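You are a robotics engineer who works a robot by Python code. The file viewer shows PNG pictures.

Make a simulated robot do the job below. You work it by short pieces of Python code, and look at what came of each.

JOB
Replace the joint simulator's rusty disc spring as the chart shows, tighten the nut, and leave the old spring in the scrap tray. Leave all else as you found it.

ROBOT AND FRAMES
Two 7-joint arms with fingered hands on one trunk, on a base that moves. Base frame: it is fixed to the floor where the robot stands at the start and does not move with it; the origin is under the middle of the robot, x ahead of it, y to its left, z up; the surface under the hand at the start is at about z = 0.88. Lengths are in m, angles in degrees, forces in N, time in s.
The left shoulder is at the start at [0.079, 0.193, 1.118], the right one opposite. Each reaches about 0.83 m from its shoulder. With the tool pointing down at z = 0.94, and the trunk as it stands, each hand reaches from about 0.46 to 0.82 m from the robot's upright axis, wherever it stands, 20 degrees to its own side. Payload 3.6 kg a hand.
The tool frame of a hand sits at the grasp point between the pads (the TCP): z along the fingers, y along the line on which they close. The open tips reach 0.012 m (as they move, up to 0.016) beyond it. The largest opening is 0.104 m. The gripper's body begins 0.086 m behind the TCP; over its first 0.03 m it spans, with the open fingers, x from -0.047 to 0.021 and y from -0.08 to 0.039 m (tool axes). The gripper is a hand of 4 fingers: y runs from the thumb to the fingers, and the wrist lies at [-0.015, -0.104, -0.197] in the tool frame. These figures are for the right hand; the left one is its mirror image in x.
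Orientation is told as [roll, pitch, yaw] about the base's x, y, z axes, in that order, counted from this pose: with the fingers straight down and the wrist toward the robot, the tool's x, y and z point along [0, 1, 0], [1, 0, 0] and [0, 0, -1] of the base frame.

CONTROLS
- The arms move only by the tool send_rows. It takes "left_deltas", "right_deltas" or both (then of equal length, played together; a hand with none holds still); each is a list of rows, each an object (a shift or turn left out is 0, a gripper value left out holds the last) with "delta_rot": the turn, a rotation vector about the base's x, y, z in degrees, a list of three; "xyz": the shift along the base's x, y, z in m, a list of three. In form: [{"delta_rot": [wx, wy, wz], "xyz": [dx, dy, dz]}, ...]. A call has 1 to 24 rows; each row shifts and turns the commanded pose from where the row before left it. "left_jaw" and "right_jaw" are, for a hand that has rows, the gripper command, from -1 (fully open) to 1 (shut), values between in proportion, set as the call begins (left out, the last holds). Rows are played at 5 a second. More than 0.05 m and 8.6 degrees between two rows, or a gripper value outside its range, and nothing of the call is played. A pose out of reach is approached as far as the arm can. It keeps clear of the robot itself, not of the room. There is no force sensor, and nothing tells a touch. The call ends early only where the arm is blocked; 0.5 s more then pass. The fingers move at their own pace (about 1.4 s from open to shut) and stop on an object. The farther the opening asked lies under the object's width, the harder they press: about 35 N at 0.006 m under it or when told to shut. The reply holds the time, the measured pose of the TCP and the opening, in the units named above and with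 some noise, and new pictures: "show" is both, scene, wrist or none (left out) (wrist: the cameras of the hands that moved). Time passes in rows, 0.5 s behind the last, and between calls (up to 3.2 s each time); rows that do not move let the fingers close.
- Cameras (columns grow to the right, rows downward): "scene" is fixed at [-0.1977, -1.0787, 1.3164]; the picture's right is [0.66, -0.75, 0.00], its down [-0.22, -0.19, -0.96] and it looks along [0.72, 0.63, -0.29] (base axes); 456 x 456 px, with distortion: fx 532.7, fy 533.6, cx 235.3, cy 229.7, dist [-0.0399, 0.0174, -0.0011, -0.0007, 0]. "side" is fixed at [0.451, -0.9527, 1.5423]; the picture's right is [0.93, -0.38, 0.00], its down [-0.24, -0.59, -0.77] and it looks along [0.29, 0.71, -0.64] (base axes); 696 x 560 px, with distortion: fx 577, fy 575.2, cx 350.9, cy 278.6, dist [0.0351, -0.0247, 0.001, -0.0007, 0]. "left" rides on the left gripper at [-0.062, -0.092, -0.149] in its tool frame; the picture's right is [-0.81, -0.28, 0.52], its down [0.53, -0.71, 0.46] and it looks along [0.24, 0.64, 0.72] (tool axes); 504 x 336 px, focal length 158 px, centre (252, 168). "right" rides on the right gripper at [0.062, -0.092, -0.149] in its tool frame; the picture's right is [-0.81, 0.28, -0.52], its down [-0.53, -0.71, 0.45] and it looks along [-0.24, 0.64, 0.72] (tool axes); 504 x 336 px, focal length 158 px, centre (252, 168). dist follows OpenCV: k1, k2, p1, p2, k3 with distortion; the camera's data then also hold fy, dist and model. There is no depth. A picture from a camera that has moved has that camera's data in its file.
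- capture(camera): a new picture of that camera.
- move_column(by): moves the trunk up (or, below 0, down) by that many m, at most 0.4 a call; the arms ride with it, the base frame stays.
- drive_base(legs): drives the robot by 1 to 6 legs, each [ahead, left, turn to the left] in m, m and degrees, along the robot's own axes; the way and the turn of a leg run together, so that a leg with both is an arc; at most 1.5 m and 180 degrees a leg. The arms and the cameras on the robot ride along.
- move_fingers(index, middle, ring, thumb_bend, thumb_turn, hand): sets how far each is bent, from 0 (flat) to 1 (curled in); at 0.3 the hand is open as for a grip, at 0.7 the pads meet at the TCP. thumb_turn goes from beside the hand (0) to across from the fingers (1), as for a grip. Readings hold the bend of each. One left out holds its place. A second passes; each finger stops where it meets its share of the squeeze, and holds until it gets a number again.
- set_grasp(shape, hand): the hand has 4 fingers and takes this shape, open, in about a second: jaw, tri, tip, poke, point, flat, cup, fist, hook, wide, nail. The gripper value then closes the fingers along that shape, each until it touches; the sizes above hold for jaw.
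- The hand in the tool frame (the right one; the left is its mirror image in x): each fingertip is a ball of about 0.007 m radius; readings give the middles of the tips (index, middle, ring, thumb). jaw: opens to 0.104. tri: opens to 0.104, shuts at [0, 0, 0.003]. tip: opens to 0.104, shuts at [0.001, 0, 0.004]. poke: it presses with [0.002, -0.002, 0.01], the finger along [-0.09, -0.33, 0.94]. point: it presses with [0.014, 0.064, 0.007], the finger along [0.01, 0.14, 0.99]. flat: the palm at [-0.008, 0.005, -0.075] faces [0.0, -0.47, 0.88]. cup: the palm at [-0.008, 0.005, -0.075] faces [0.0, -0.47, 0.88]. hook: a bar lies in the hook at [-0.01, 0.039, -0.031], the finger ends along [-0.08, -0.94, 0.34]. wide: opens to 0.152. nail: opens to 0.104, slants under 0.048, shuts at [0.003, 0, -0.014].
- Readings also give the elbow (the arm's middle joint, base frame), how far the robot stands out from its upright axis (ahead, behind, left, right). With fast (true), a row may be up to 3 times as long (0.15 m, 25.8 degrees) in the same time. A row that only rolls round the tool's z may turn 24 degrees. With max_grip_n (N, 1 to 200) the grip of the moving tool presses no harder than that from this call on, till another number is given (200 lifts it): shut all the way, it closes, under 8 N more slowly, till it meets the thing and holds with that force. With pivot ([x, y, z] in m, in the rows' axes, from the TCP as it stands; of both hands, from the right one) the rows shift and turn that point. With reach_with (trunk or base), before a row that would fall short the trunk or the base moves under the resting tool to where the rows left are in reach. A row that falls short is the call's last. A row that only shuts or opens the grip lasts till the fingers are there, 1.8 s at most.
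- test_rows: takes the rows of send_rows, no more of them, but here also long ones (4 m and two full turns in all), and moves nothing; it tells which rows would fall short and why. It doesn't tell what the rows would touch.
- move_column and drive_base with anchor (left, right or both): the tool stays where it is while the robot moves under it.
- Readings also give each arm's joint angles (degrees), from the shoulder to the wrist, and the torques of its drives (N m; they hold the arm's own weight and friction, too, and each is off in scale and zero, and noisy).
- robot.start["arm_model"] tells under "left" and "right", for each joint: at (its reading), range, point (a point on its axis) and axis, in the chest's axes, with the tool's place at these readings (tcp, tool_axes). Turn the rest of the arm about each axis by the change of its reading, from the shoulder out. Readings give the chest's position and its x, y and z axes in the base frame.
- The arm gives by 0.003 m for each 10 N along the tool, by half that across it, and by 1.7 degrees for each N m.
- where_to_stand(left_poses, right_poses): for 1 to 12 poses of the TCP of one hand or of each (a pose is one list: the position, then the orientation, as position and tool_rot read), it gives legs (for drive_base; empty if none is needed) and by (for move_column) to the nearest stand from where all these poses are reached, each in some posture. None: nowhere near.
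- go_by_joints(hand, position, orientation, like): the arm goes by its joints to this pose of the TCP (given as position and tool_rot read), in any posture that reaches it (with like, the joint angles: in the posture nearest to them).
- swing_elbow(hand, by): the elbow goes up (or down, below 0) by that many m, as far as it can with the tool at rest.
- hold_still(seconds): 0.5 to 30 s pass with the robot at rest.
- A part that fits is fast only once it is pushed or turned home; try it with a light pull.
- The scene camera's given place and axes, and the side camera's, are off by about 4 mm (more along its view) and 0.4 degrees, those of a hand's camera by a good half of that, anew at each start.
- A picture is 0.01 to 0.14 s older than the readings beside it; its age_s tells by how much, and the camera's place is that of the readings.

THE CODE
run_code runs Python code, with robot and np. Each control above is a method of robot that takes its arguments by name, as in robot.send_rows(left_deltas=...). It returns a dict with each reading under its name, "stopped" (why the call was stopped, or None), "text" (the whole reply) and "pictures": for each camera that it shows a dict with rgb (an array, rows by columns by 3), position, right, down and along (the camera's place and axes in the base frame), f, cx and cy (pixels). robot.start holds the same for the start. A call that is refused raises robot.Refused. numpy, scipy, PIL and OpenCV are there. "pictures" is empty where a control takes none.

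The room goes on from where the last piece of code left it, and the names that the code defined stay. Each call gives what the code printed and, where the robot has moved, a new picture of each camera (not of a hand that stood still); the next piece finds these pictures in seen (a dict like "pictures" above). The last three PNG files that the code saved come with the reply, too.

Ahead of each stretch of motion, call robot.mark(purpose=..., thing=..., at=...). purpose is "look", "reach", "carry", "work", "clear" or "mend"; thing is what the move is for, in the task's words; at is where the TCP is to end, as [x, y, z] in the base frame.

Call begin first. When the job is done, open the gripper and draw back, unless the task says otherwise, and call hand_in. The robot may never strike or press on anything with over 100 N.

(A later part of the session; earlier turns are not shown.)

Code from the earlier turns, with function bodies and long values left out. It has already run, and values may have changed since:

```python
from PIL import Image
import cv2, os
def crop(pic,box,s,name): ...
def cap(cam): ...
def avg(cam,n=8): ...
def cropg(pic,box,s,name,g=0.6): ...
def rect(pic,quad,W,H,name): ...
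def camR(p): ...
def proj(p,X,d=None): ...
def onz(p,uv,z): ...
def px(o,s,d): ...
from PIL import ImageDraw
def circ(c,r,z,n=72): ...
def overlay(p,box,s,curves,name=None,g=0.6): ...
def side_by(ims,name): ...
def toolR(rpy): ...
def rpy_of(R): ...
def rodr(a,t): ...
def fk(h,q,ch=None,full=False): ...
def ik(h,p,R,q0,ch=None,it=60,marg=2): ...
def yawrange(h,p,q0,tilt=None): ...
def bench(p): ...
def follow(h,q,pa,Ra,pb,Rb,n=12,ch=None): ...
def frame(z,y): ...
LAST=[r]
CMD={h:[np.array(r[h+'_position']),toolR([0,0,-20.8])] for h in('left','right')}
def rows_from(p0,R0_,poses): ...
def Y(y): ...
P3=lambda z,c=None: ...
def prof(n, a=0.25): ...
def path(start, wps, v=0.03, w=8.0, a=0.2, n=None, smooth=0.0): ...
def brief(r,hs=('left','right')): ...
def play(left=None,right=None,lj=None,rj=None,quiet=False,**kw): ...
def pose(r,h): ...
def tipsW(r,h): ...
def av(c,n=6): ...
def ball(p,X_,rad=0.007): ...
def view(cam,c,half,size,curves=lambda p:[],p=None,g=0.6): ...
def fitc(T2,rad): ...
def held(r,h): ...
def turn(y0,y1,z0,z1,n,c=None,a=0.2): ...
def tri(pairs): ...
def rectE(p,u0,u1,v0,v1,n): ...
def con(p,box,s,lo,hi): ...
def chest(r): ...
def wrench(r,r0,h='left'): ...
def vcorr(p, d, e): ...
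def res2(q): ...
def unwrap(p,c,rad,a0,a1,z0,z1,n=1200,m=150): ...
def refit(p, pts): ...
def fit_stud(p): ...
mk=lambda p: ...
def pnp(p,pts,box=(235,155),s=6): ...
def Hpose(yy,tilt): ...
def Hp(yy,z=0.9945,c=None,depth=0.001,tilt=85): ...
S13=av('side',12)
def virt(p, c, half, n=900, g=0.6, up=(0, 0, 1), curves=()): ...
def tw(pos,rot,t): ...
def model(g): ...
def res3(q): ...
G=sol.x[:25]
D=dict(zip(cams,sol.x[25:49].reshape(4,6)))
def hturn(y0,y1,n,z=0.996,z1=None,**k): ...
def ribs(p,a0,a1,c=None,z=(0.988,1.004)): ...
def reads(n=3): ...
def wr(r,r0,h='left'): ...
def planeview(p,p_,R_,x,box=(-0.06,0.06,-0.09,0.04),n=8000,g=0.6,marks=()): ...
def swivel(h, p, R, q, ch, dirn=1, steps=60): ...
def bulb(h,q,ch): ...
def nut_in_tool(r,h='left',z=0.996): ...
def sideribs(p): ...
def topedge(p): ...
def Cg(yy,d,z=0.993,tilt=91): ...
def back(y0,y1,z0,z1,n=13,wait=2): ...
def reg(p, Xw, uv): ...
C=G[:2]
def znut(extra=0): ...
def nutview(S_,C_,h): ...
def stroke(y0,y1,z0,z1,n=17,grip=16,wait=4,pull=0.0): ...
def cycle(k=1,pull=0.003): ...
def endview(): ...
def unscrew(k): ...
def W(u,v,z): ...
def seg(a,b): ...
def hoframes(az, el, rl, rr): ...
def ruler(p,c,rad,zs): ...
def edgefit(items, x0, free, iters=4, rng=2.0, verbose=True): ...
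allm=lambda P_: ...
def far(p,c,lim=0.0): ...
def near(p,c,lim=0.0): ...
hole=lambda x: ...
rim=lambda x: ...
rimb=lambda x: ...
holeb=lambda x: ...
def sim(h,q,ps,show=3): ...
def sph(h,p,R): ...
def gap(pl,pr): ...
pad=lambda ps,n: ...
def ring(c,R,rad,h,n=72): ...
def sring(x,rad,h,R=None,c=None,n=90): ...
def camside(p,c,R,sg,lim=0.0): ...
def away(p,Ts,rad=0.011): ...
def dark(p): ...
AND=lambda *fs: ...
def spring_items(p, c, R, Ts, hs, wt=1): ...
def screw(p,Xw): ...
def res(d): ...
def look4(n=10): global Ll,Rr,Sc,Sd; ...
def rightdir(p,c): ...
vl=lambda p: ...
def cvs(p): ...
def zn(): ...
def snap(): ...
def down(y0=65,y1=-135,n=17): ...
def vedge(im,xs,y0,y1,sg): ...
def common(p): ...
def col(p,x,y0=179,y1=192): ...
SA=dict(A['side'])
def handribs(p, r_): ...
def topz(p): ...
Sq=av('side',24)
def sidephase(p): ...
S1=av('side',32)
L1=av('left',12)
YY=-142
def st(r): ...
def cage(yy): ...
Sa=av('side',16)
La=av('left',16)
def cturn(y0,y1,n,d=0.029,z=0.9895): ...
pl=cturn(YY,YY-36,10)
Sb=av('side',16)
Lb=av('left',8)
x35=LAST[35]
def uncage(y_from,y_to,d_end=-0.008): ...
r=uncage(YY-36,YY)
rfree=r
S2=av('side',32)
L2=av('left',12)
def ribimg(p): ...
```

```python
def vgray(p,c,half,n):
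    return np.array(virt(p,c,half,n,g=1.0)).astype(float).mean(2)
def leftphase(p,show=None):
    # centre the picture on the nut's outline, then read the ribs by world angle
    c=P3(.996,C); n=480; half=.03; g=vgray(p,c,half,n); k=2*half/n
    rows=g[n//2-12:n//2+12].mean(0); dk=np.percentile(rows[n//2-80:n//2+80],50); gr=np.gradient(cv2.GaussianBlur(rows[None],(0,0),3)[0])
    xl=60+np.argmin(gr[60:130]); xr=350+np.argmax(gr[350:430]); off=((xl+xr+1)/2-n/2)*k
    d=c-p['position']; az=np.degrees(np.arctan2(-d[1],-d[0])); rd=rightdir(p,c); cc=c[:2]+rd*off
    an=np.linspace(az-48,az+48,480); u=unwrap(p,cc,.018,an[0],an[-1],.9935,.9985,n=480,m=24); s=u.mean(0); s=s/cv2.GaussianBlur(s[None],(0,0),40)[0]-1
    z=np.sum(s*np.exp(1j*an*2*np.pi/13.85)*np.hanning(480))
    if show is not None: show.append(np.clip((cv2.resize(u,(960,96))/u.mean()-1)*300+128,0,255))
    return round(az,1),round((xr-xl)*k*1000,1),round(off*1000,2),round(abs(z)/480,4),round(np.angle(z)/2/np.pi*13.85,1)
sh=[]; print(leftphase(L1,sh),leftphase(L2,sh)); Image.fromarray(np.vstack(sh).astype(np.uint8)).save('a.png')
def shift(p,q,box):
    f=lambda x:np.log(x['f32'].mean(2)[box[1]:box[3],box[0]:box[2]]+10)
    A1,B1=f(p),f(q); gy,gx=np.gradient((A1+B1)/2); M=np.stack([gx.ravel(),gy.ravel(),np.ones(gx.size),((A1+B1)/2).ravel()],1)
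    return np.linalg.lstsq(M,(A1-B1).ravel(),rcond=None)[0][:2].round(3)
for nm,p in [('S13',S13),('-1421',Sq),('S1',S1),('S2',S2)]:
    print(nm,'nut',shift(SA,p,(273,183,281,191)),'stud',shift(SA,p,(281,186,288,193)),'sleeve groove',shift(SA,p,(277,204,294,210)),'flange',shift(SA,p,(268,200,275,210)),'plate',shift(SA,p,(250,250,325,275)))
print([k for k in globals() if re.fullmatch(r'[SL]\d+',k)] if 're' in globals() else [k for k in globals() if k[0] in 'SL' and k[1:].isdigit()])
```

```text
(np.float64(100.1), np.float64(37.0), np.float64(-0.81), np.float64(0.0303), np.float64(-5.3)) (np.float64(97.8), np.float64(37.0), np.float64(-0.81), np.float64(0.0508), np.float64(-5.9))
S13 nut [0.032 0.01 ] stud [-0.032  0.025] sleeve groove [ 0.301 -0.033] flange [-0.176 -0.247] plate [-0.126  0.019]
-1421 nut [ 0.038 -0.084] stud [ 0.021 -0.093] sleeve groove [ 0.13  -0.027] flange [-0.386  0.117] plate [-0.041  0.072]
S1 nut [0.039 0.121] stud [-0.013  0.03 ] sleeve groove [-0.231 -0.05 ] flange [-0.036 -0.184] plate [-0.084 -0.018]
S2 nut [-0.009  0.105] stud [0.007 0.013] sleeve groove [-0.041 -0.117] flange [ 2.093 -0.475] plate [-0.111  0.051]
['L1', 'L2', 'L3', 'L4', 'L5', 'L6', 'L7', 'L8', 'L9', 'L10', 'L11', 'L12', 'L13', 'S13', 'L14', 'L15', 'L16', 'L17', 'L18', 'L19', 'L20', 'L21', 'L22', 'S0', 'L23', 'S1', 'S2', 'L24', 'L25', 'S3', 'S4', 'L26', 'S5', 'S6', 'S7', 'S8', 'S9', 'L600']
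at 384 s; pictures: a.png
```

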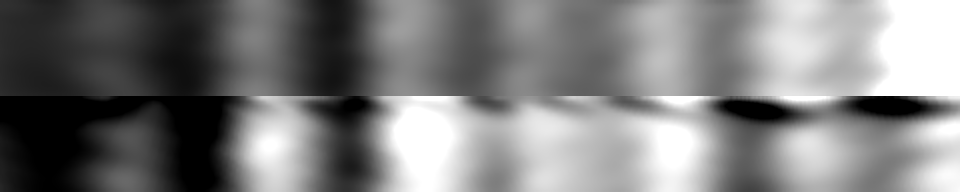

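```python
names=[k for k in globals() if k[0]=='L' and k[1:].isdigit() and isinstance(globals()[k],dict)]
sel=[]
for k in names:
    p=globals()[k]; d=p['position']-P3(.996,C)
    print(k,p['position'].round(3),round(np.degrees(np.arctan2(d[1],d[0]))),round(np.linalg.norm(d),3),'corr' in p)
    if p['position'][2]<1.0: sel.append(k)
ims=[]
for k in sel:
    p=dict(globals()[k]); p['corr']=D['left']; im=virt(p,P3(.975,C),.05,260,g=.5); ImageDraw.Draw(im).text((4,4),k,fill='red'); ims.append(im)
Wd=6; o=Image.new('RGB',(260*Wd,260*((len(ims)+Wd-1)//Wd)))
for i,im in enumerate(ims): o.paste(im,(260*(i%Wd),260*(i//Wd)))
o.save('a.png')
```

```text
L1 [0.639 0.147 0.961] 100 0.228 True
L2 [0.654 0.104 0.933] 98 0.191 True
L3 [0.652 0.034 1.146] 104 0.188 True
L4 [0.619 0.019 1.145] 123 0.186 True
L5 [0.615 0.011 1.144] 126 0.182 True
L6 [0.607 0.009 1.146] 130 0.186 True
L7 [0.607 0.01  1.146] 130 0.187 True
L8 [0.606 0.006 1.147] 132 0.186 True
L9 [0.608 0.009 1.144] 130 0.185 True
L10 [0.604 0.012 1.149] 131 0.19 True
L11 [0.591 0.001 1.149] 139 0.192 True
L12 [ 0.591 -0.005  1.147] 141 0.188 True
L13 [0.598 0.137 0.952] 111 0.231 True
L14 [0.667 0.104 0.949] 94 0.185 True
L15 [0.668 0.103 0.951] 93 0.184 True
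L16 [0.638 0.101 0.951] 103 0.186 True
L17 [0.605 0.085 0.949] 115 0.182 True
L18 [0.712 0.102 0.949] 79 0.186 True
L19 [0.689 0.103 0.95 ] 86 0.184 True
L20 [0.718 0.102 0.95 ] 77 0.187 True
L21 [0.717 0.106 0.95 ] 78 0.191 True
L22 [0.725 0.077 0.914] 73 0.179 True
L23 [0.725 0.077 0.923] 73 0.175 True
L24 [0.671 0.079 0.926] 93 0.17 True
L25 [0.652 0.103 0.95 ] 98 0.185 True
L26 [0.718 0.101 0.948] 77 0.186 True
L600 [ 0.695 -0.184  1.156] -81 0.194 True
at 384 s; pictures: a.png
```

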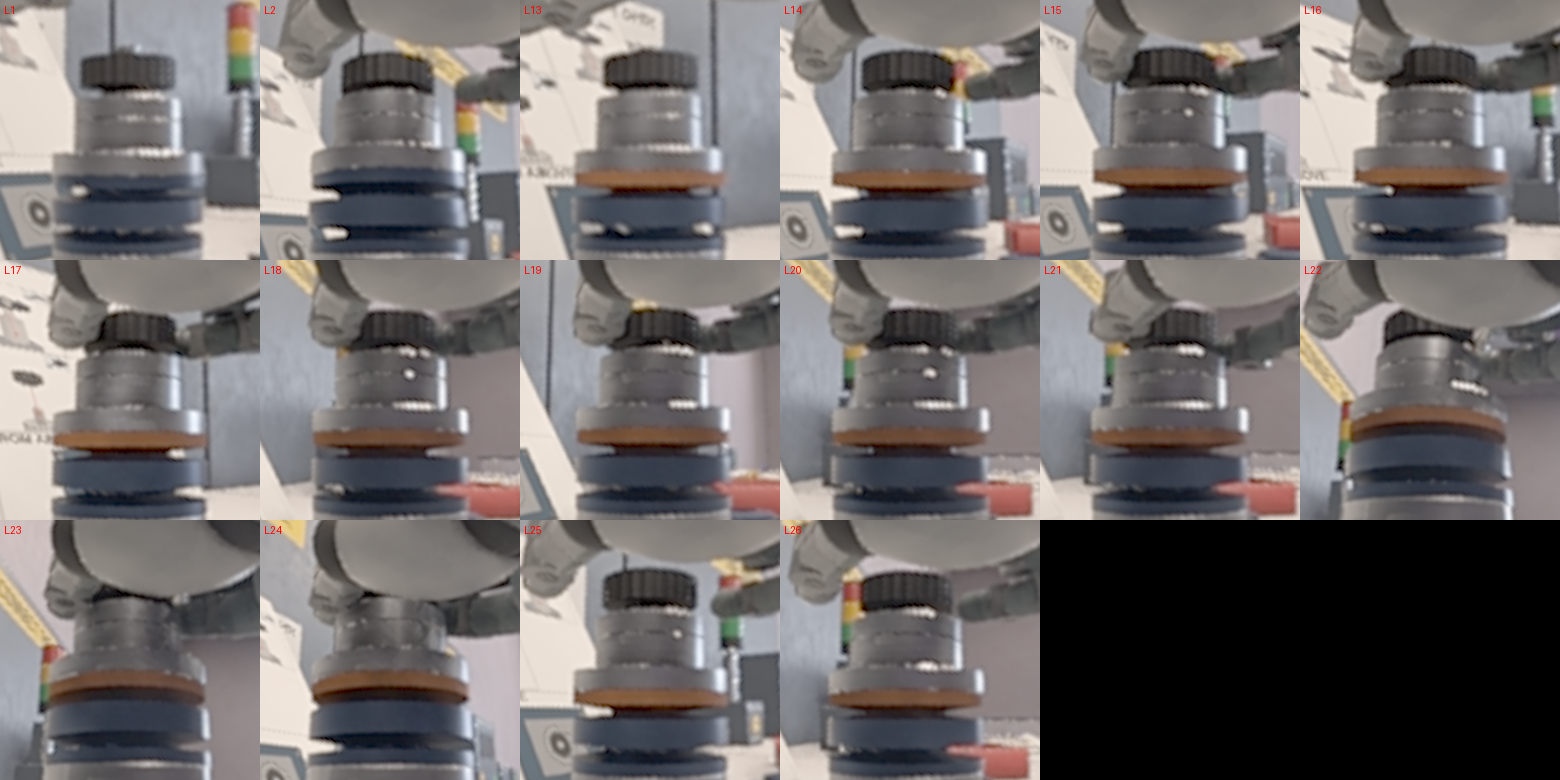

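```python
def zedge(p,rad,z0,span=0.0022,dang=28,chan=None,a_off=0):
    d=p['position'][:2]-C[:2]; az=np.degrees(np.arctan2(d[1],d[0]))+a_off; m=121
    an,z=np.meshgrid(np.radians(np.linspace(az-dang,az+dang,60)),np.linspace(z0-span,z0+span,m))
    uv=(proj(p,np.stack([C[0]+rad*np.cos(an).ravel(),C[1]+rad*np.sin(an).ravel(),z.ravel()],1))-.5).reshape(m,60,2).astype(np.float32)
    u=cv2.remap(p['f32'],uv[...,0],uv[...,1],cv2.INTER_CUBIC).mean(1); g=np.linalg.norm(np.gradient(cv2.GaussianBlur(u,(1,0),sigmaX=0.01,sigmaY=4),axis=0),axis=1)
    k=g[8:-8].argmax()+8; w_=np.clip(g-0.5*g[k],0,None); lo=k; hi=k
    while lo>0 and w_[lo]>0: lo-=1
    while hi<m-1 and w_[hi]>0: hi+=1
    return (z[lo:hi+1,0]*w_[lo:hi+1]).sum()/w_[lo:hi+1].sum()
def heights(p):
    p=dict(p); p['corr']=D['left']
    ref=zedge(p,.028,.9395,.003); 
    o=ref-.9395
    v=[zedge(p,.028,.949+o),zedge(p,.028,.9535+o,.0018),zedge(p,.028,.958+o),zedge(p,.018,1.0018+o)]
    return round(ref,4),((np.array(v)-ref)*1000).round(2)
for k in('L13','L14','L25','L26','L1','L2'): print(k,heights(globals()[k]))
side_by([virt(dict(globals()[k],corr=D['left']),P3(.975,C),.045,700,g=.5) for k in('L13','L1')],'a.png')
```

```text
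L13 (np.float64(0.9386), array([10.54, 14.83, 19.61, 63.56]))
L14 (np.float64(0.939), array([ 9.16, 13.71, 18.69, 62.19]))
L25 (np.float64(0.9394), array([ 9.44, 14.12, 19.1 , 62.72]))
L26 (np.float64(0.9391), array([ 9.36, 14.01, 18.87, 61.76]))
L1 (np.float64(0.9392), array([ 9.85, 14.52, 18.99, 62.42]))
L2 (np.float64(0.9382), array([ 9.27, 13.6 , 18.2 , 61.62]))
at 384 s; pictures: a.png
```

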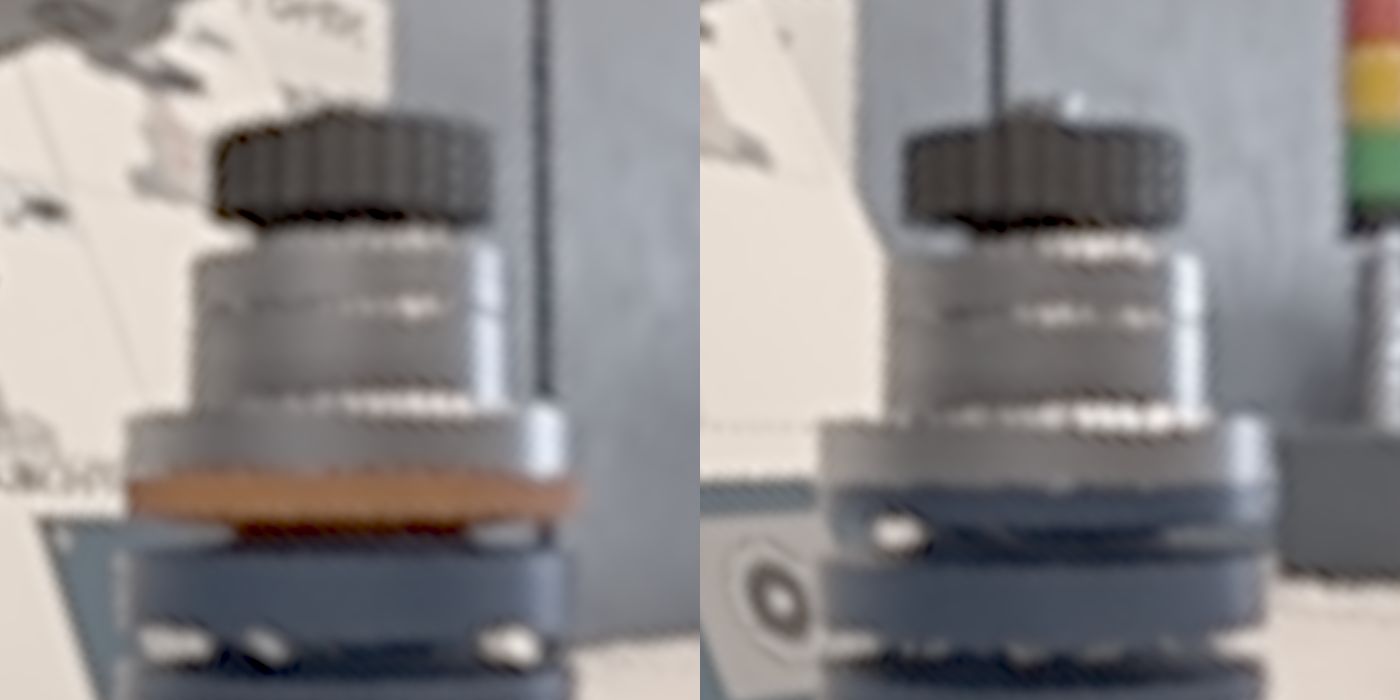

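```python
Pn=lambda yy,z=0.9935,tilt=90: Cg(yy,-0.002,z,tilt)
r=play(left=[Cg(YY,-0.005,0.994,90.5),Pn(YY)]+[Pn(YY)]*4,lj=1,max_grip_n=200); st(r); ra=r; La=av('left',16); Sa=av('side',16)
r=play(left=[Pn(YY-8.5*t) for t in prof(3,0.3)]); st(r); rb2=r; Lb=av('left',16); Sb=av('side',16)
w_=wr(r,ra)
side_by([cropg(p,(236,175,296,235),11,None,.4) for p in(La,Lb)],'a.png')
side_by([virt(p,P3(.99,C),.03,660,g=.45) for p in(La,Lb)],'b.png'); print(sidephase(Sa),sidephase(Sb))
```

```text
t 385.2 stopped None
left [0.6764, -0.0747, 0.996] [90.2, 0.1, -142.0] w 0.0307 err mm [-1.1 -1.4  2.5]
  tips [[-0.0005, 0.0224, 0.0048], [0.0089, -0.0029, -0.05], [0.0259, -0.0066, -0.0578], [-0.0002, -0.023, 0.0029]] bend [0.59, 0.95, 0.97, 0.57, 1.0]
  q [50.3, 40.6, -11.7, 103.7, 118.1, -52.5, -152.1] tau [10.95, 4.69, 5.58, 5.23, 1.08, -0.12, 0.07]
nut in tool [-0.  -1.7  1.6] bulb,elbow [array([0.445, 0.4  , 0.97 ]), array([0.275, 0.435, 0.922])]
t 386.2 stopped None
left [0.6791, -0.0751, 0.9949] [90.3, 0.2, -149.7] w 0.0277 err mm [ 1.4 -1.9  1.4]
  tips [[-0.0001, 0.0229, 0.0039], [0.0091, -0.0024, -0.0581], [0.0248, -0.0061, -0.0651], [-0.0002, -0.0224, 0.0015]] bend [0.57, 1.0, 1.0, 0.58, 1.0]
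  q [55.5, 38.8, -12.5, 95.5, 122.9, -63.7, -156.8] tau [11.87, 4.39, 4.95, 6.62, 1.68, -0.76, 0.13]
nut in tool [ 1.1  0.2 -0.4] bulb,elbow [array([0.471, 0.407, 0.971]), array([0.297, 0.428, 0.927])]
dtau [ 0.92 -0.3  -0.63  1.39  0.6  -0.64  0.06] F [-2.2 -0.6  1.8] M [ 0.07  0.08 -0.35] sd Mz 0.47
(0.0191, 3.6) (0.0112, 1.5)
at 386 s; pictures: scene, left, side, a.png, b.png
```

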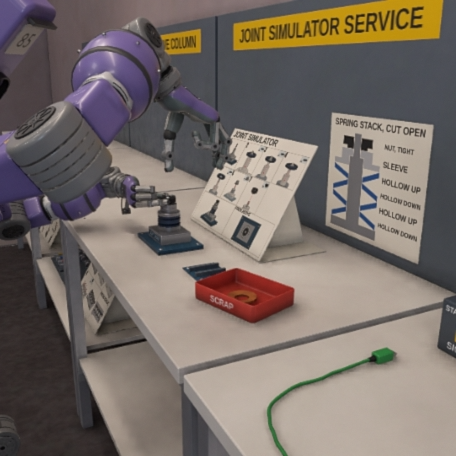

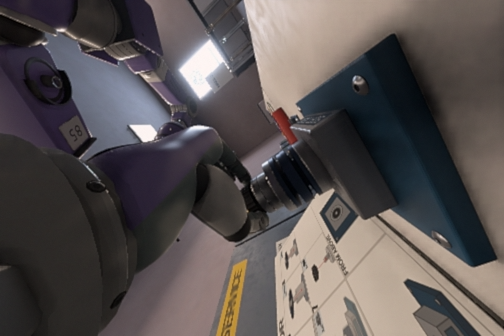

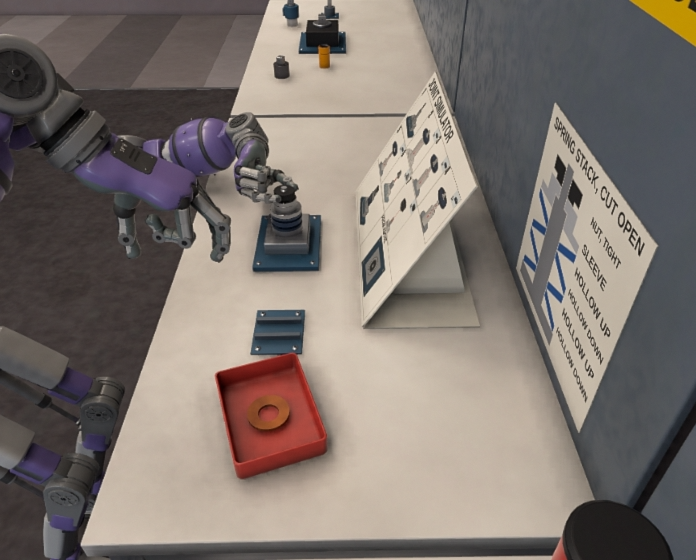

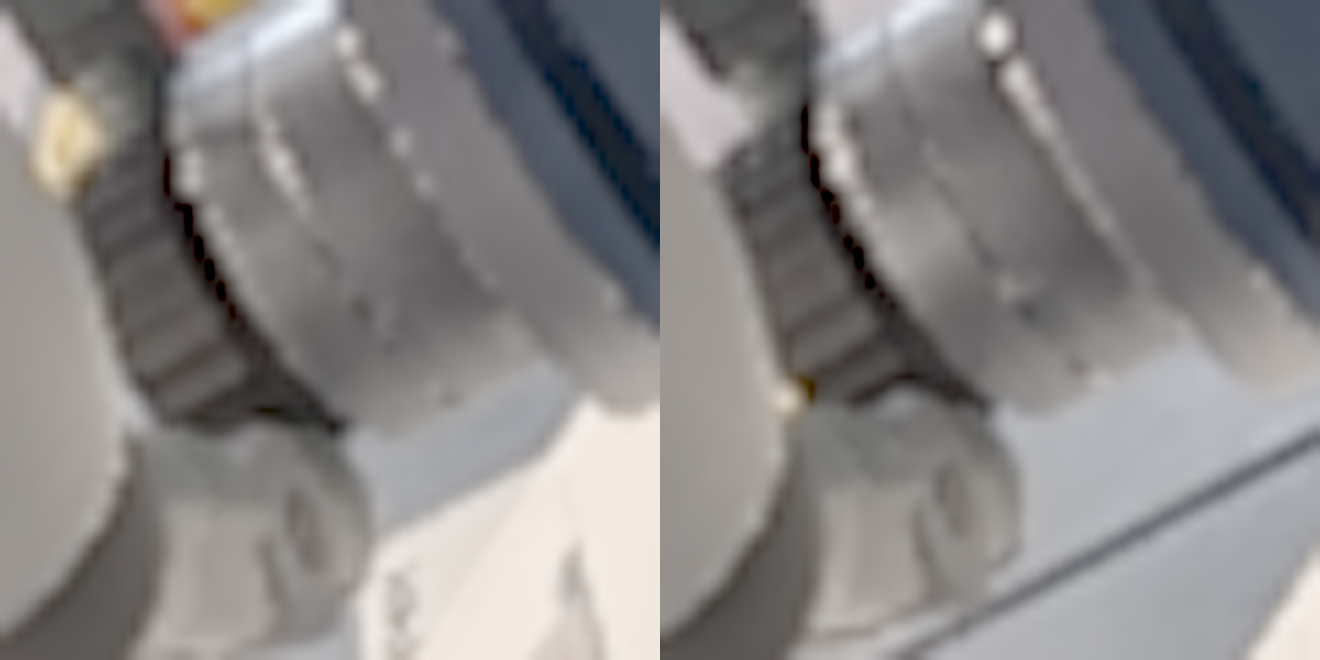

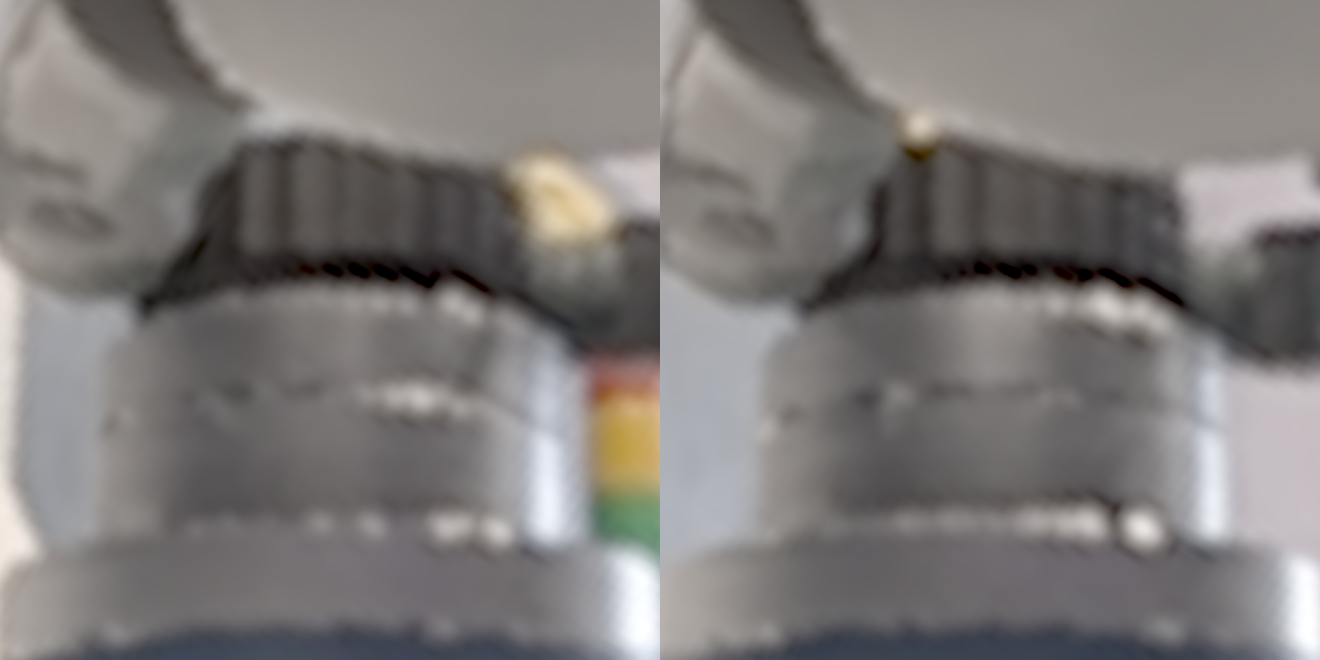

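```python
def centre_off(p,z,rad):
    c=P3(z,C); n=800; half=.04; k=2*half/n; im=np.array(virt(p,c,half,n,g=.5)).astype(float)
    d=p['position']-c; L=np.linalg.norm(d); rr=rad/k
    rows=im[n//2-12:n//2+12].mean(0); gr=np.linalg.norm(np.gradient(cv2.GaussianBlur(rows[None],(0,0),4)[0],axis=0),axis=1)
    def pk(x0):
        s=slice(int(x0-28),int(x0+28)); g=gr[s]; w_=np.clip(g-.6*g.max(),0,None); return (np.arange(s.start,s.stop)*w_).sum()/w_.sum()+.5
    xl,xr=pk(n/2-rr),pk(n/2+rr); return ((xl+xr)/2-n/2)*k,(xr-xl)*k
def phase2(p,show=None,lo=-38,hi=38,z=(.9935,.9975),off=None):
    o1,w1=centre_off(p,.9445,.0282); o2,w2=centre_off(p,.962,.028); o3,w3=centre_off(p,.976,.02)
    off=o1 if off is None else off
    c=P3(.996,C); d=c-p['position']; az=np.degrees(np.arctan2(-d[1],-d[0])); cc=c[:2]+rightdir(p,c)*off
    an=np.linspace(az+lo,az+hi,380); u=unwrap(p,cc,.018,an[0],an[-1],z[0],z[1],n=380,m=24); s=u.mean(0); s=s/cv2.GaussianBlur(s[None],(0,0),40)[0]-1
    zz=np.sum(s*np.exp(1j*an*2*np.pi/13.85)*np.hanning(380))
    if show is not None:
        u=unwrap(p,cc,.018,40,150,.9925,.9995,n=1100,m=70); show.append(np.clip((u/np.median(u)-1)*300+128,0,255))
    print('az %.1f off %.2f %.2f %.2f w %.1f %.1f %.1f amp %.3f phase %.1f'%(az,o1*1e3,o2*1e3,o3*1e3,w1*1e3,w2*1e3,w3*1e3,abs(zz)/380,np.angle(zz)/2/np.pi*13.85))
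sh=[]
for p in(L1,L2,La,Lb): phase2(p,sh)
Image.fromarray(np.vstack(sh).astype(np.uint8)).save('a.png')
```

```text
az 100.1 off -0.84 -0.86 -0.86 w 56.6 57.6 40.9 amp 0.031 phase -5.0
az 97.8 off -0.14 -0.91 -0.96 w 59.5 58.1 39.9 amp 0.043 phase 6.0
az 97.0 off 0.53 -0.50 0.17 w 57.6 57.2 39.4 amp 0.053 phase -6.9
az 88.5 off -1.17 -0.45 -0.66 w 55.7 54.3 39.3 amp 0.066 phase -1.0
at 386 s; pictures: a.png
```

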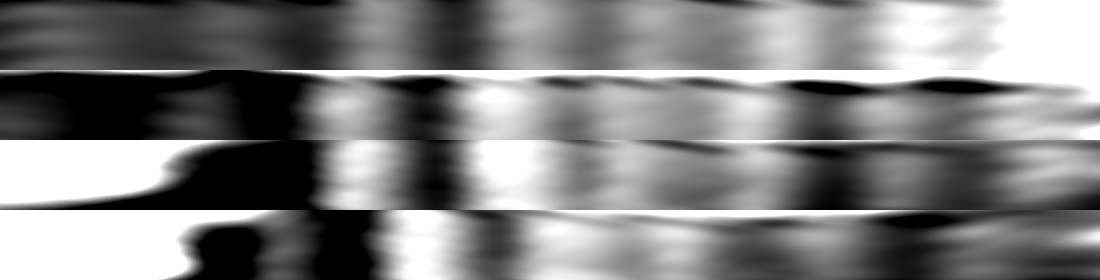

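```python
Image.fromarray(np.vstack([ribimg(p) for p in(S1,S2,Sa,Sb)]).astype(np.uint8)).save('b.png')
Y2=YY-8.5
seq=[(0.001,.9915,91),(0.005,.990,92),(0.010,.9885,92.5),(0.014,.988,92.5),(0.018,.988,92.5),(0.021,.988,92.5),(0.023,.988,92.5)]
pl=[Cg(Y2,d,z,t_) for d,z,t_ in seq]
t=robot.test_rows(left_deltas=rows_from(*CMD['left'],pl+[Cg(-178,.029,.988,92.5)])); print(t['text'])
r=play(left=pl); st(r); w_=wr(r,rb2); rc=r
side_by([virt(av(c,6),P3(.995,C),.05,460,g=.55) for c in('side','scene','left')],'a.png')
```

```text
every row is in reach
left fingertips at the last pose, as now bent (base frame): [[0.656, -0.109, 0.992], [0.68, -0.045, 0.998], [0.681, -0.039, 1.014], [0.701, -0.106, 0.992]]
t 387.9 stopped None
left [0.684, -0.0882, 0.992] [93.0, 0.2, -150.8] w 0.024 err mm [-6.   6.7  3. ]
  tips [[-0.0008, 0.0141, 0.0018], [0.0095, -0.0022, -0.0622], [0.0252, -0.0041, -0.0662], [0.0002, -0.0195, 0.0023]] bend [0.66, 1.0, 1.0, 0.58, 1.0]
  q [57.4, 34.9, -13.3, 91.2, 122.7, -65.5, -160.9] tau [13.16, 0.56, 3.09, 2.27, -0.53, 1.53, 0.13]
nut in tool [  4.7  -1.9 -14. ] bulb,elbow [array([0.483, 0.393, 0.959]), array([0.307, 0.411, 0.919])]
dtau [ 1.29 -3.83 -1.86 -4.35 -2.21  2.29  0.  ] F [ 24.4 -19.4  -6.2] M [ 0.08  0.02 -2.36] sd Mz 0.48
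at 388 s; pictures: scene, left, side, b.png, a.png
```

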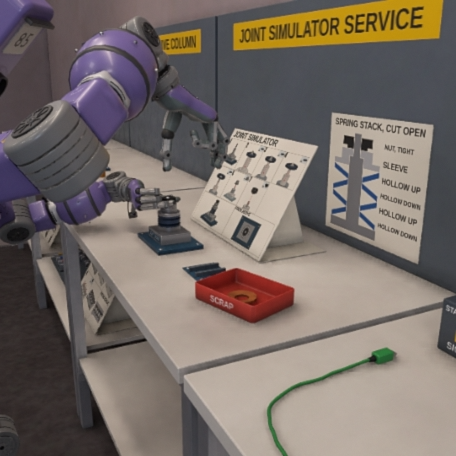

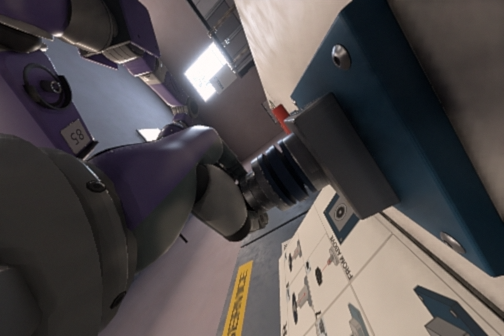

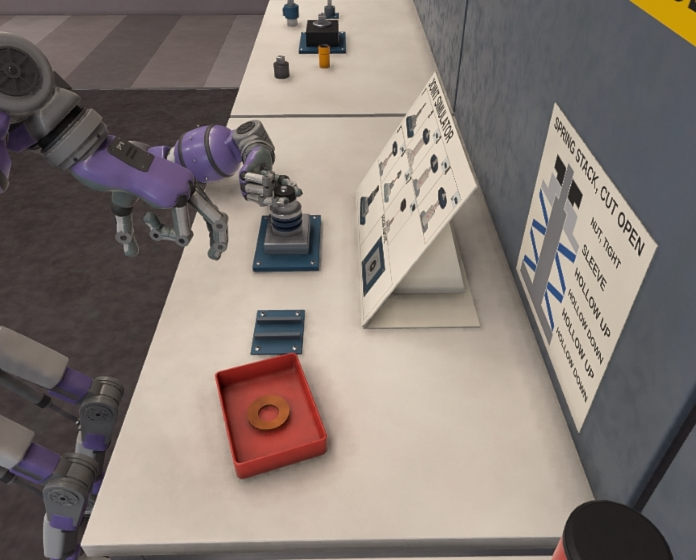

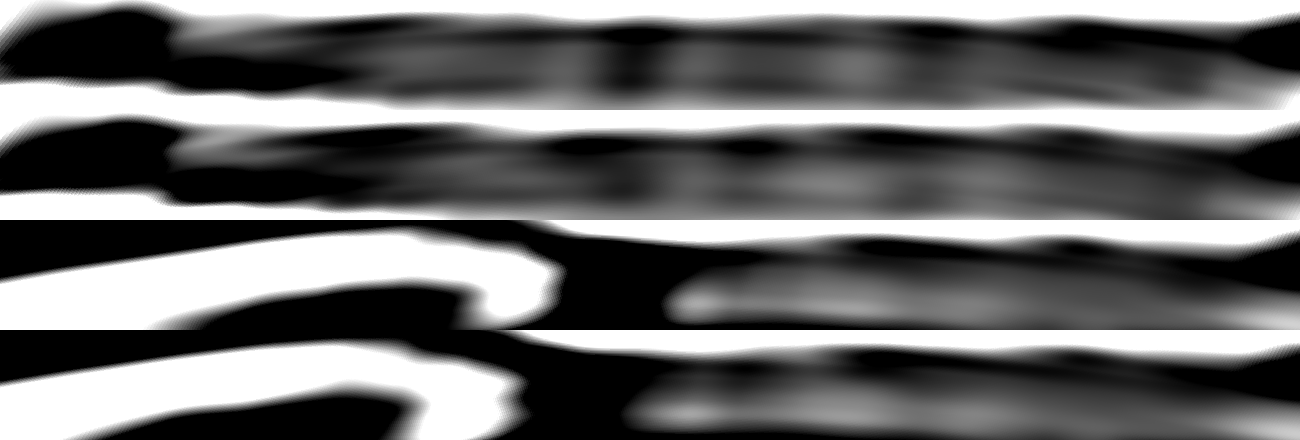

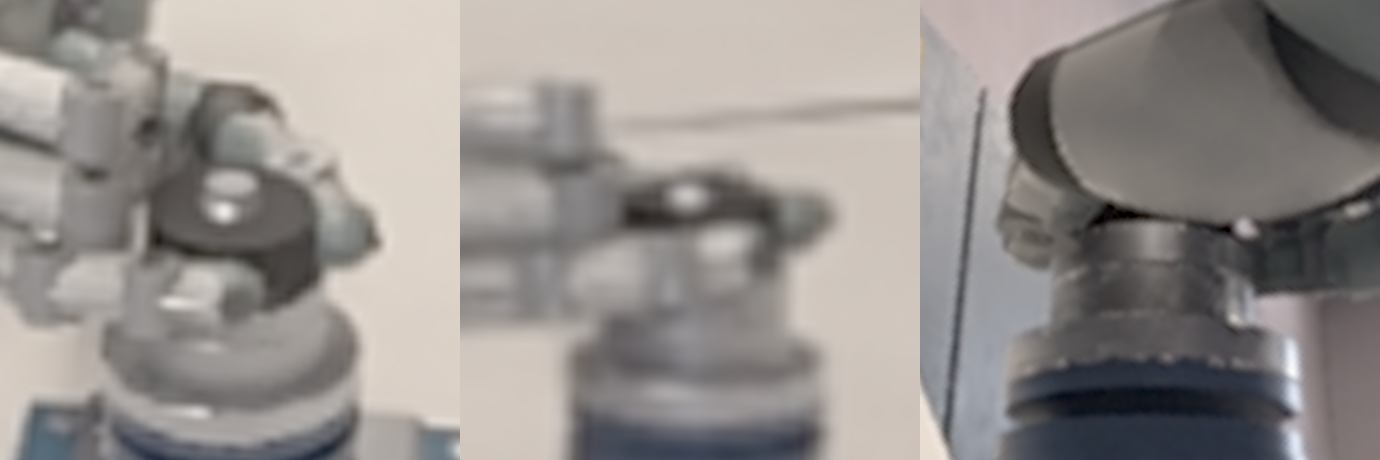

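```python
ts=prof(10,0.25)
pl=[Cg(Y2-28.5*t,0.023+0.003*min(1,t*3),0.988+0.0015*min(1,t*3),92.5) for t in ts]
r=play(left=pl); st(r); rt=r; w_=wr(r,LAST[35])
Sb=av('side',24); print(sidephase(Sb))
side_by([virt(p,P3(.995,C),.05,460,g=.55) for p in(Sb,av('scene',6),av('left',6))],'a.png')
```

```text
t 390.2 stopped None
left [0.6746, -0.0908, 0.9922] [93.2, 0.6, -177.6] w 0.0216 err mm [-4.6 10.1  1.6]
  tips [[-0.0017, 0.0095, 0.002], [0.0088, 0.0003, -0.0588], [0.0252, -0.0041, -0.0662], [0.0011, -0.0223, 0.0029]] bend [0.7, 1.0, 1.0, 0.58, 1.0]
  q [78.1, 27.8, -22.0, 58.5, 129.5, -101.0, -171.6] tau [20.46, -2.81, 4.17, 4.37, 0.27, 3.44, 0.22]
nut in tool [  4.6  -4.8 -15.5] bulb,elbow [array([0.57 , 0.386, 0.977]), array([0.39 , 0.374, 0.969])]
dtau [ 3.54 -4.34 -0.4  -1.41 -0.91  2.97  0.16] F [ 23.2 -16.9  -1.1] M [ 0.25  0.27 -3.24] sd Mz 0.67
(0.0093, -4.3)
at 390 s; pictures: scene, left, side, a.png
```

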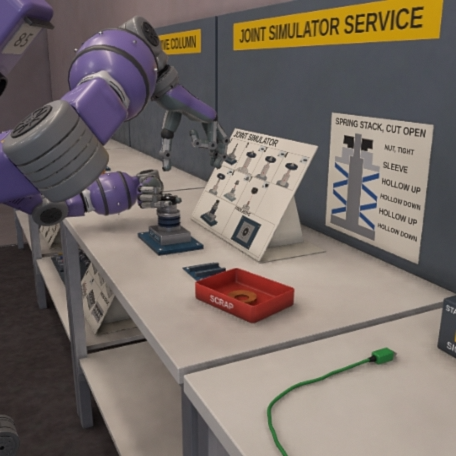

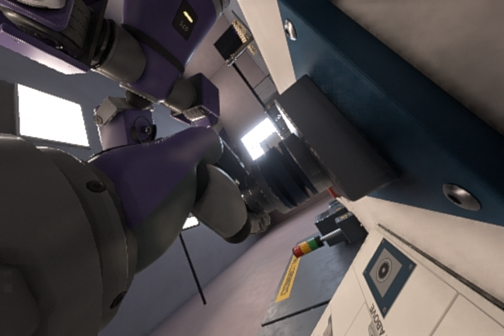

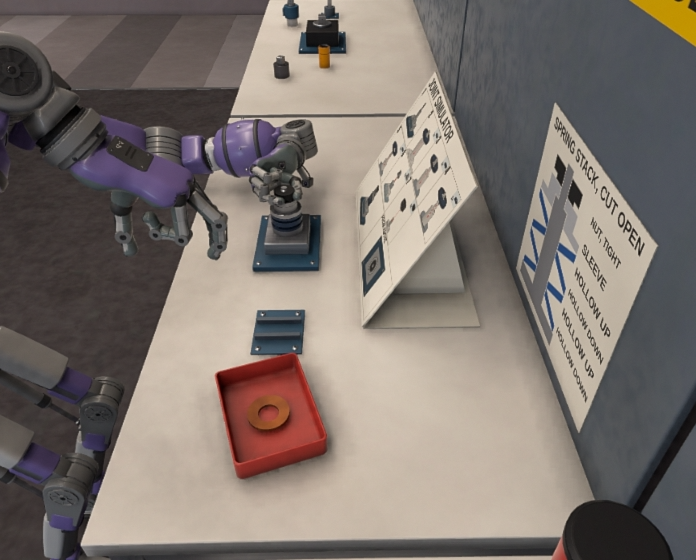

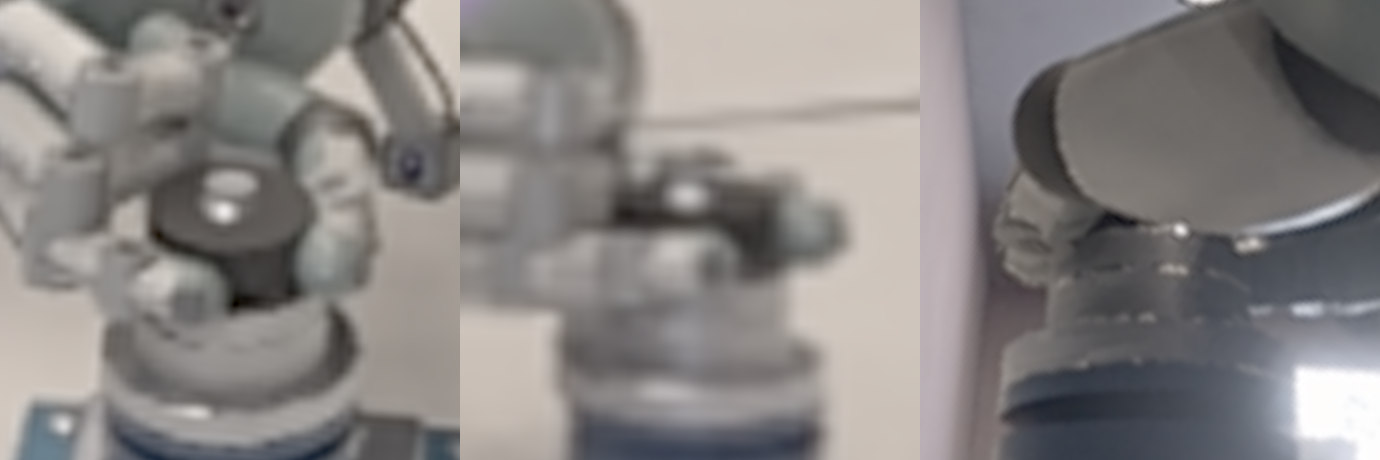

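```python
r=play(left=[Cg(-178.5,0.022,0.991,92.5),Cg(-178,0.018,0.9925,92.5)],quiet=True)
pl=[CMD['left']]*2+path(CMD['left'],[Cg(-170,0.006,0.9945),Cg(YY,-0.008,0.9945)],v=0.008,w=5,a=0.25,smooth=0.6)
r=play(left=pl,lj=-0.1); st(r); rfree=r
S3=av('side',32); L3=av('left',16); print(sidephase(S2),sidephase(S3),topedge(S2),topedge(S3))
for nm,p in [('S1',S1),('S2',S2),('S3',S3)]: print(nm,'nut',shift(SA,p,(273,183,281,191)),'stud',shift(SA,p,(281,186,288,193)))
sh=[]
for p in(L1,L2,L3): phase2(p,sh); print(leftphase(p))
Image.fromarray(np.vstack([ribimg(p) for p in(S1,S2,S3)]).astype(np.uint8)).save('a.png')
side_by([virt(p,P3(.99,C),.03,660,g=.45) for p in(L2,L3)],'b.png')
```

```text
t 394.7 stopped None
left [0.6736, -0.0696, 0.997] [91.2, 0.0, -142.2] w 0.0578 err mm [-0.2 -1.   2.6]
  tips [[0.0, 0.0359, 0.004], [0.0082, -0.0037, -0.0474], [0.0252, -0.0076, -0.0562], [0.0005, -0.037, 0.0026]] bend [0.47, 0.93, 0.95, 0.47, 1.0]
  q [49.0, 41.4, -11.2, 104.4, 120.2, -52.1, -154.2] tau [11.04, 5.68, 7.03, 4.74, 0.83, 0.51, 0.03]
nut in tool [-1.2 -0.8  7.3] bulb,elbow [array([0.44 , 0.405, 0.968]), array([0.269, 0.441, 0.922])]
(0.0057, 3.6) (0.0084, 6.3) [186.32 186.01 185.42 185.05] [186.3  185.99 185.61 185.03]
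S1 nut [0.039 0.121] stud [-0.013  0.03 ]
S2 nut [-0.009  0.105] stud [0.007 0.013]
S3 nut [-0.013  0.154] stud [-0.027  0.046]
az 100.1 off -0.84 -0.86 -0.86 w 56.6 57.6 40.9 amp 0.031 phase -5.0
(np.float64(100.1), np.float64(37.0), np.float64(-0.81), np.float64(0.0303), np.float64(-5.3))
az 97.8 off -0.14 -0.91 -0.96 w 59.5 58.1 39.9 amp 0.043 phase 6.0
(np.float64(97.8), np.float64(37.0), np.float64(-0.81), np.float64(0.0508), np.float64(-5.9))
az 97.7 off -0.75 -0.18 -0.08 w 56.7 57.8 38.2 amp 0.050 phase -2.3
(np.float64(97.7), np.float64(37.2), np.float64(-0.06), np.float64(0.0487), np.float64(-4.9))
at 395 s; pictures: scene, left, side, a.png, b.png
```

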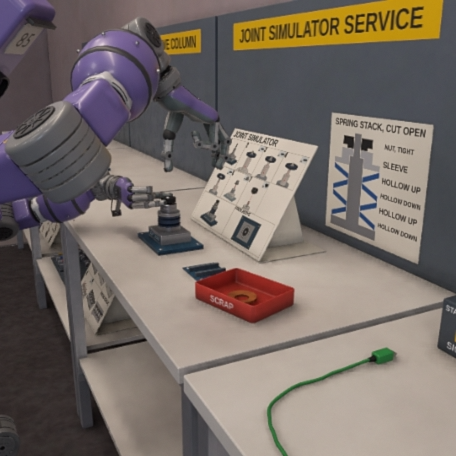

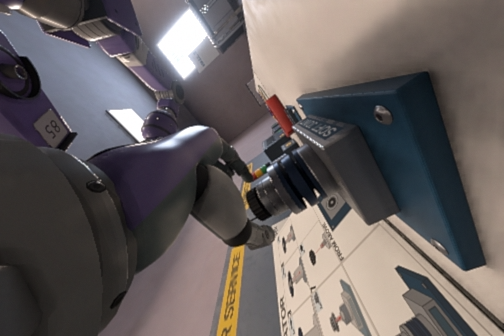

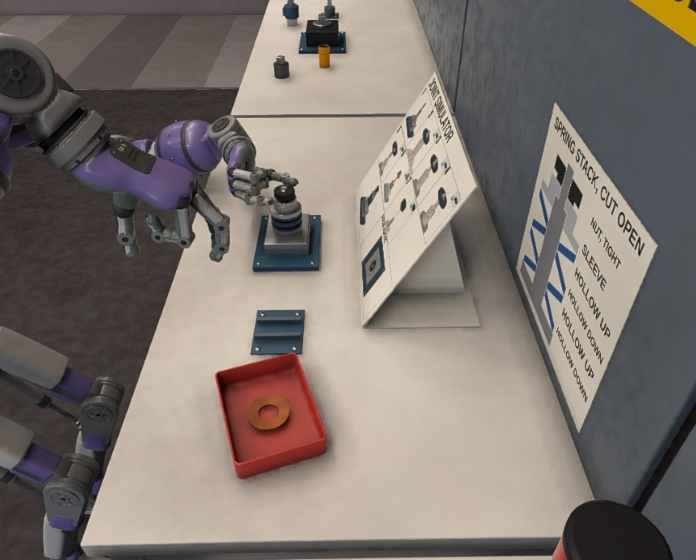

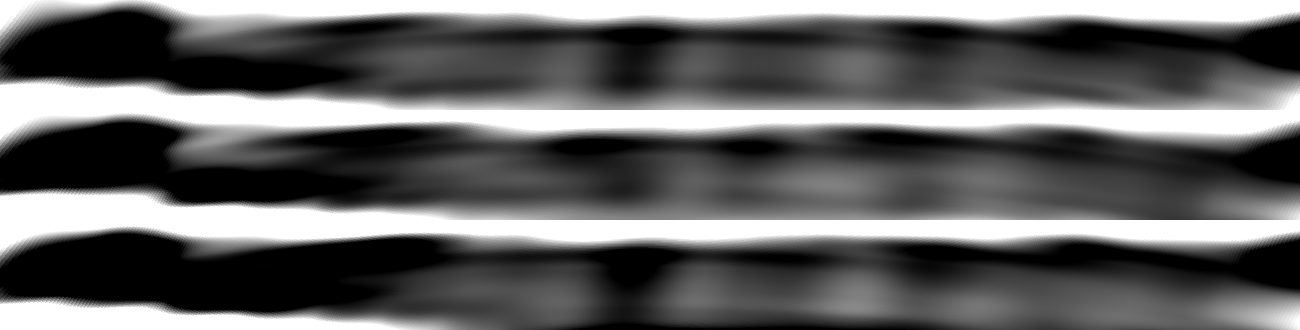

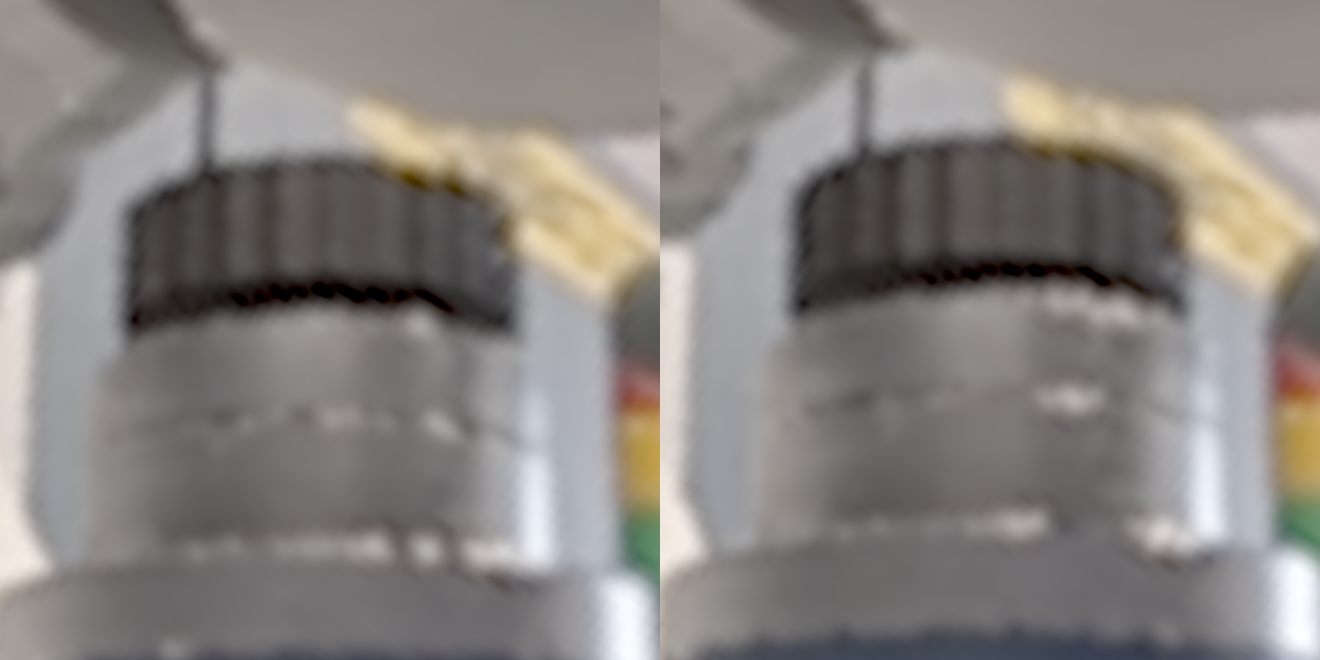

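```python
Y3=-143
r=play(left=[Cg(Y3,-0.004,0.9935,91.5),Cg(Y3,0.002,0.992,92),Cg(Y3,0.006,0.991,92.3)],quiet=True)
seq=[(0.007,.991),(0.009,.9905),(0.012,.990),(0.015,.9897),(0.018,.9895),(0.021,.9895),(0.0235,.9895),(0.025,.9895)]
r=play(left=[Cg(Y3,d,z,92.5) for d,z in seq],lj=1,max_grip_n=200); st(r); rc=r; w_=wr(r,rfree)
nt=nut_in_tool(r)
if -0.019<nt[2]<-0.012:
    r=play(left=[Cg(Y3-36*t,0.025+0.002*min(1,t*3),0.9895+0.001*min(1,t*3),92.5) for t in prof(12,0.25)]); st(r); rt=r
Sb=av('side',12)
side_by([virt(p,P3(.995,C),.05,460,g=.55) for p in(Sb,av('scene',6),av('left',6))],'a.png')
```

```text
t 397.8 stopped None
left [0.682, -0.0892, 0.9952] [92.5, 0.2, -143.2] w 0.0199 err mm [-11.7   5.6   4.6]
  tips [[-0.0007, 0.0104, 0.0042], [0.0092, -0.0016, -0.0566], [0.0252, -0.0076, -0.0562], [-0.0003, -0.0257, 0.0032]] bend [0.67, 0.98, 0.96, 0.58, 1.0]
  q [53.1, 37.3, -13.8, 99.4, 118.9, -53.8, -156.5] tau [14.03, 3.08, 6.54, -2.55, -1.6, 2.71, 0.08]
nut in tool [  1.4  -5.9 -13.4] bulb,elbow [array([0.459, 0.388, 0.961]), array([0.288, 0.421, 0.917])]
dtau [ 2.99 -2.6  -0.49 -7.29 -2.43  2.2   0.05] F [ 36.9 -20.2  -6.9] M [ 0.21  0.14 -4.24] sd Mz 0.43
t 400.5 stopped None
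left [0.6717, -0.0929, 0.997] [92.4, 0.6, -176.9] w 0.0177 err mm [-7.5  9.   5.3]
  tips [[-0.0019, 0.0045, 0.0028], [0.0094, 0.0018, -0.0572], [0.0253, -0.0035, -0.0662], [-0.0016, -0.0259, 0.002]] bend [0.72, 0.99, 1.0, 0.55, 1.0]
  q [77.6, 28.9, -22.7, 61.3, 130.1, -98.7, -169.9] tau [17.73, -1.3, 3.96, -0.34, -1.69, 4.17, 0.02]
nut in tool [ -0.3  -8.  -17.6] bulb,elbow [array([0.565, 0.387, 0.982]), array([0.385, 0.38 , 0.969])]
at 400 s; pictures: scene, right, left, side, a.png
```

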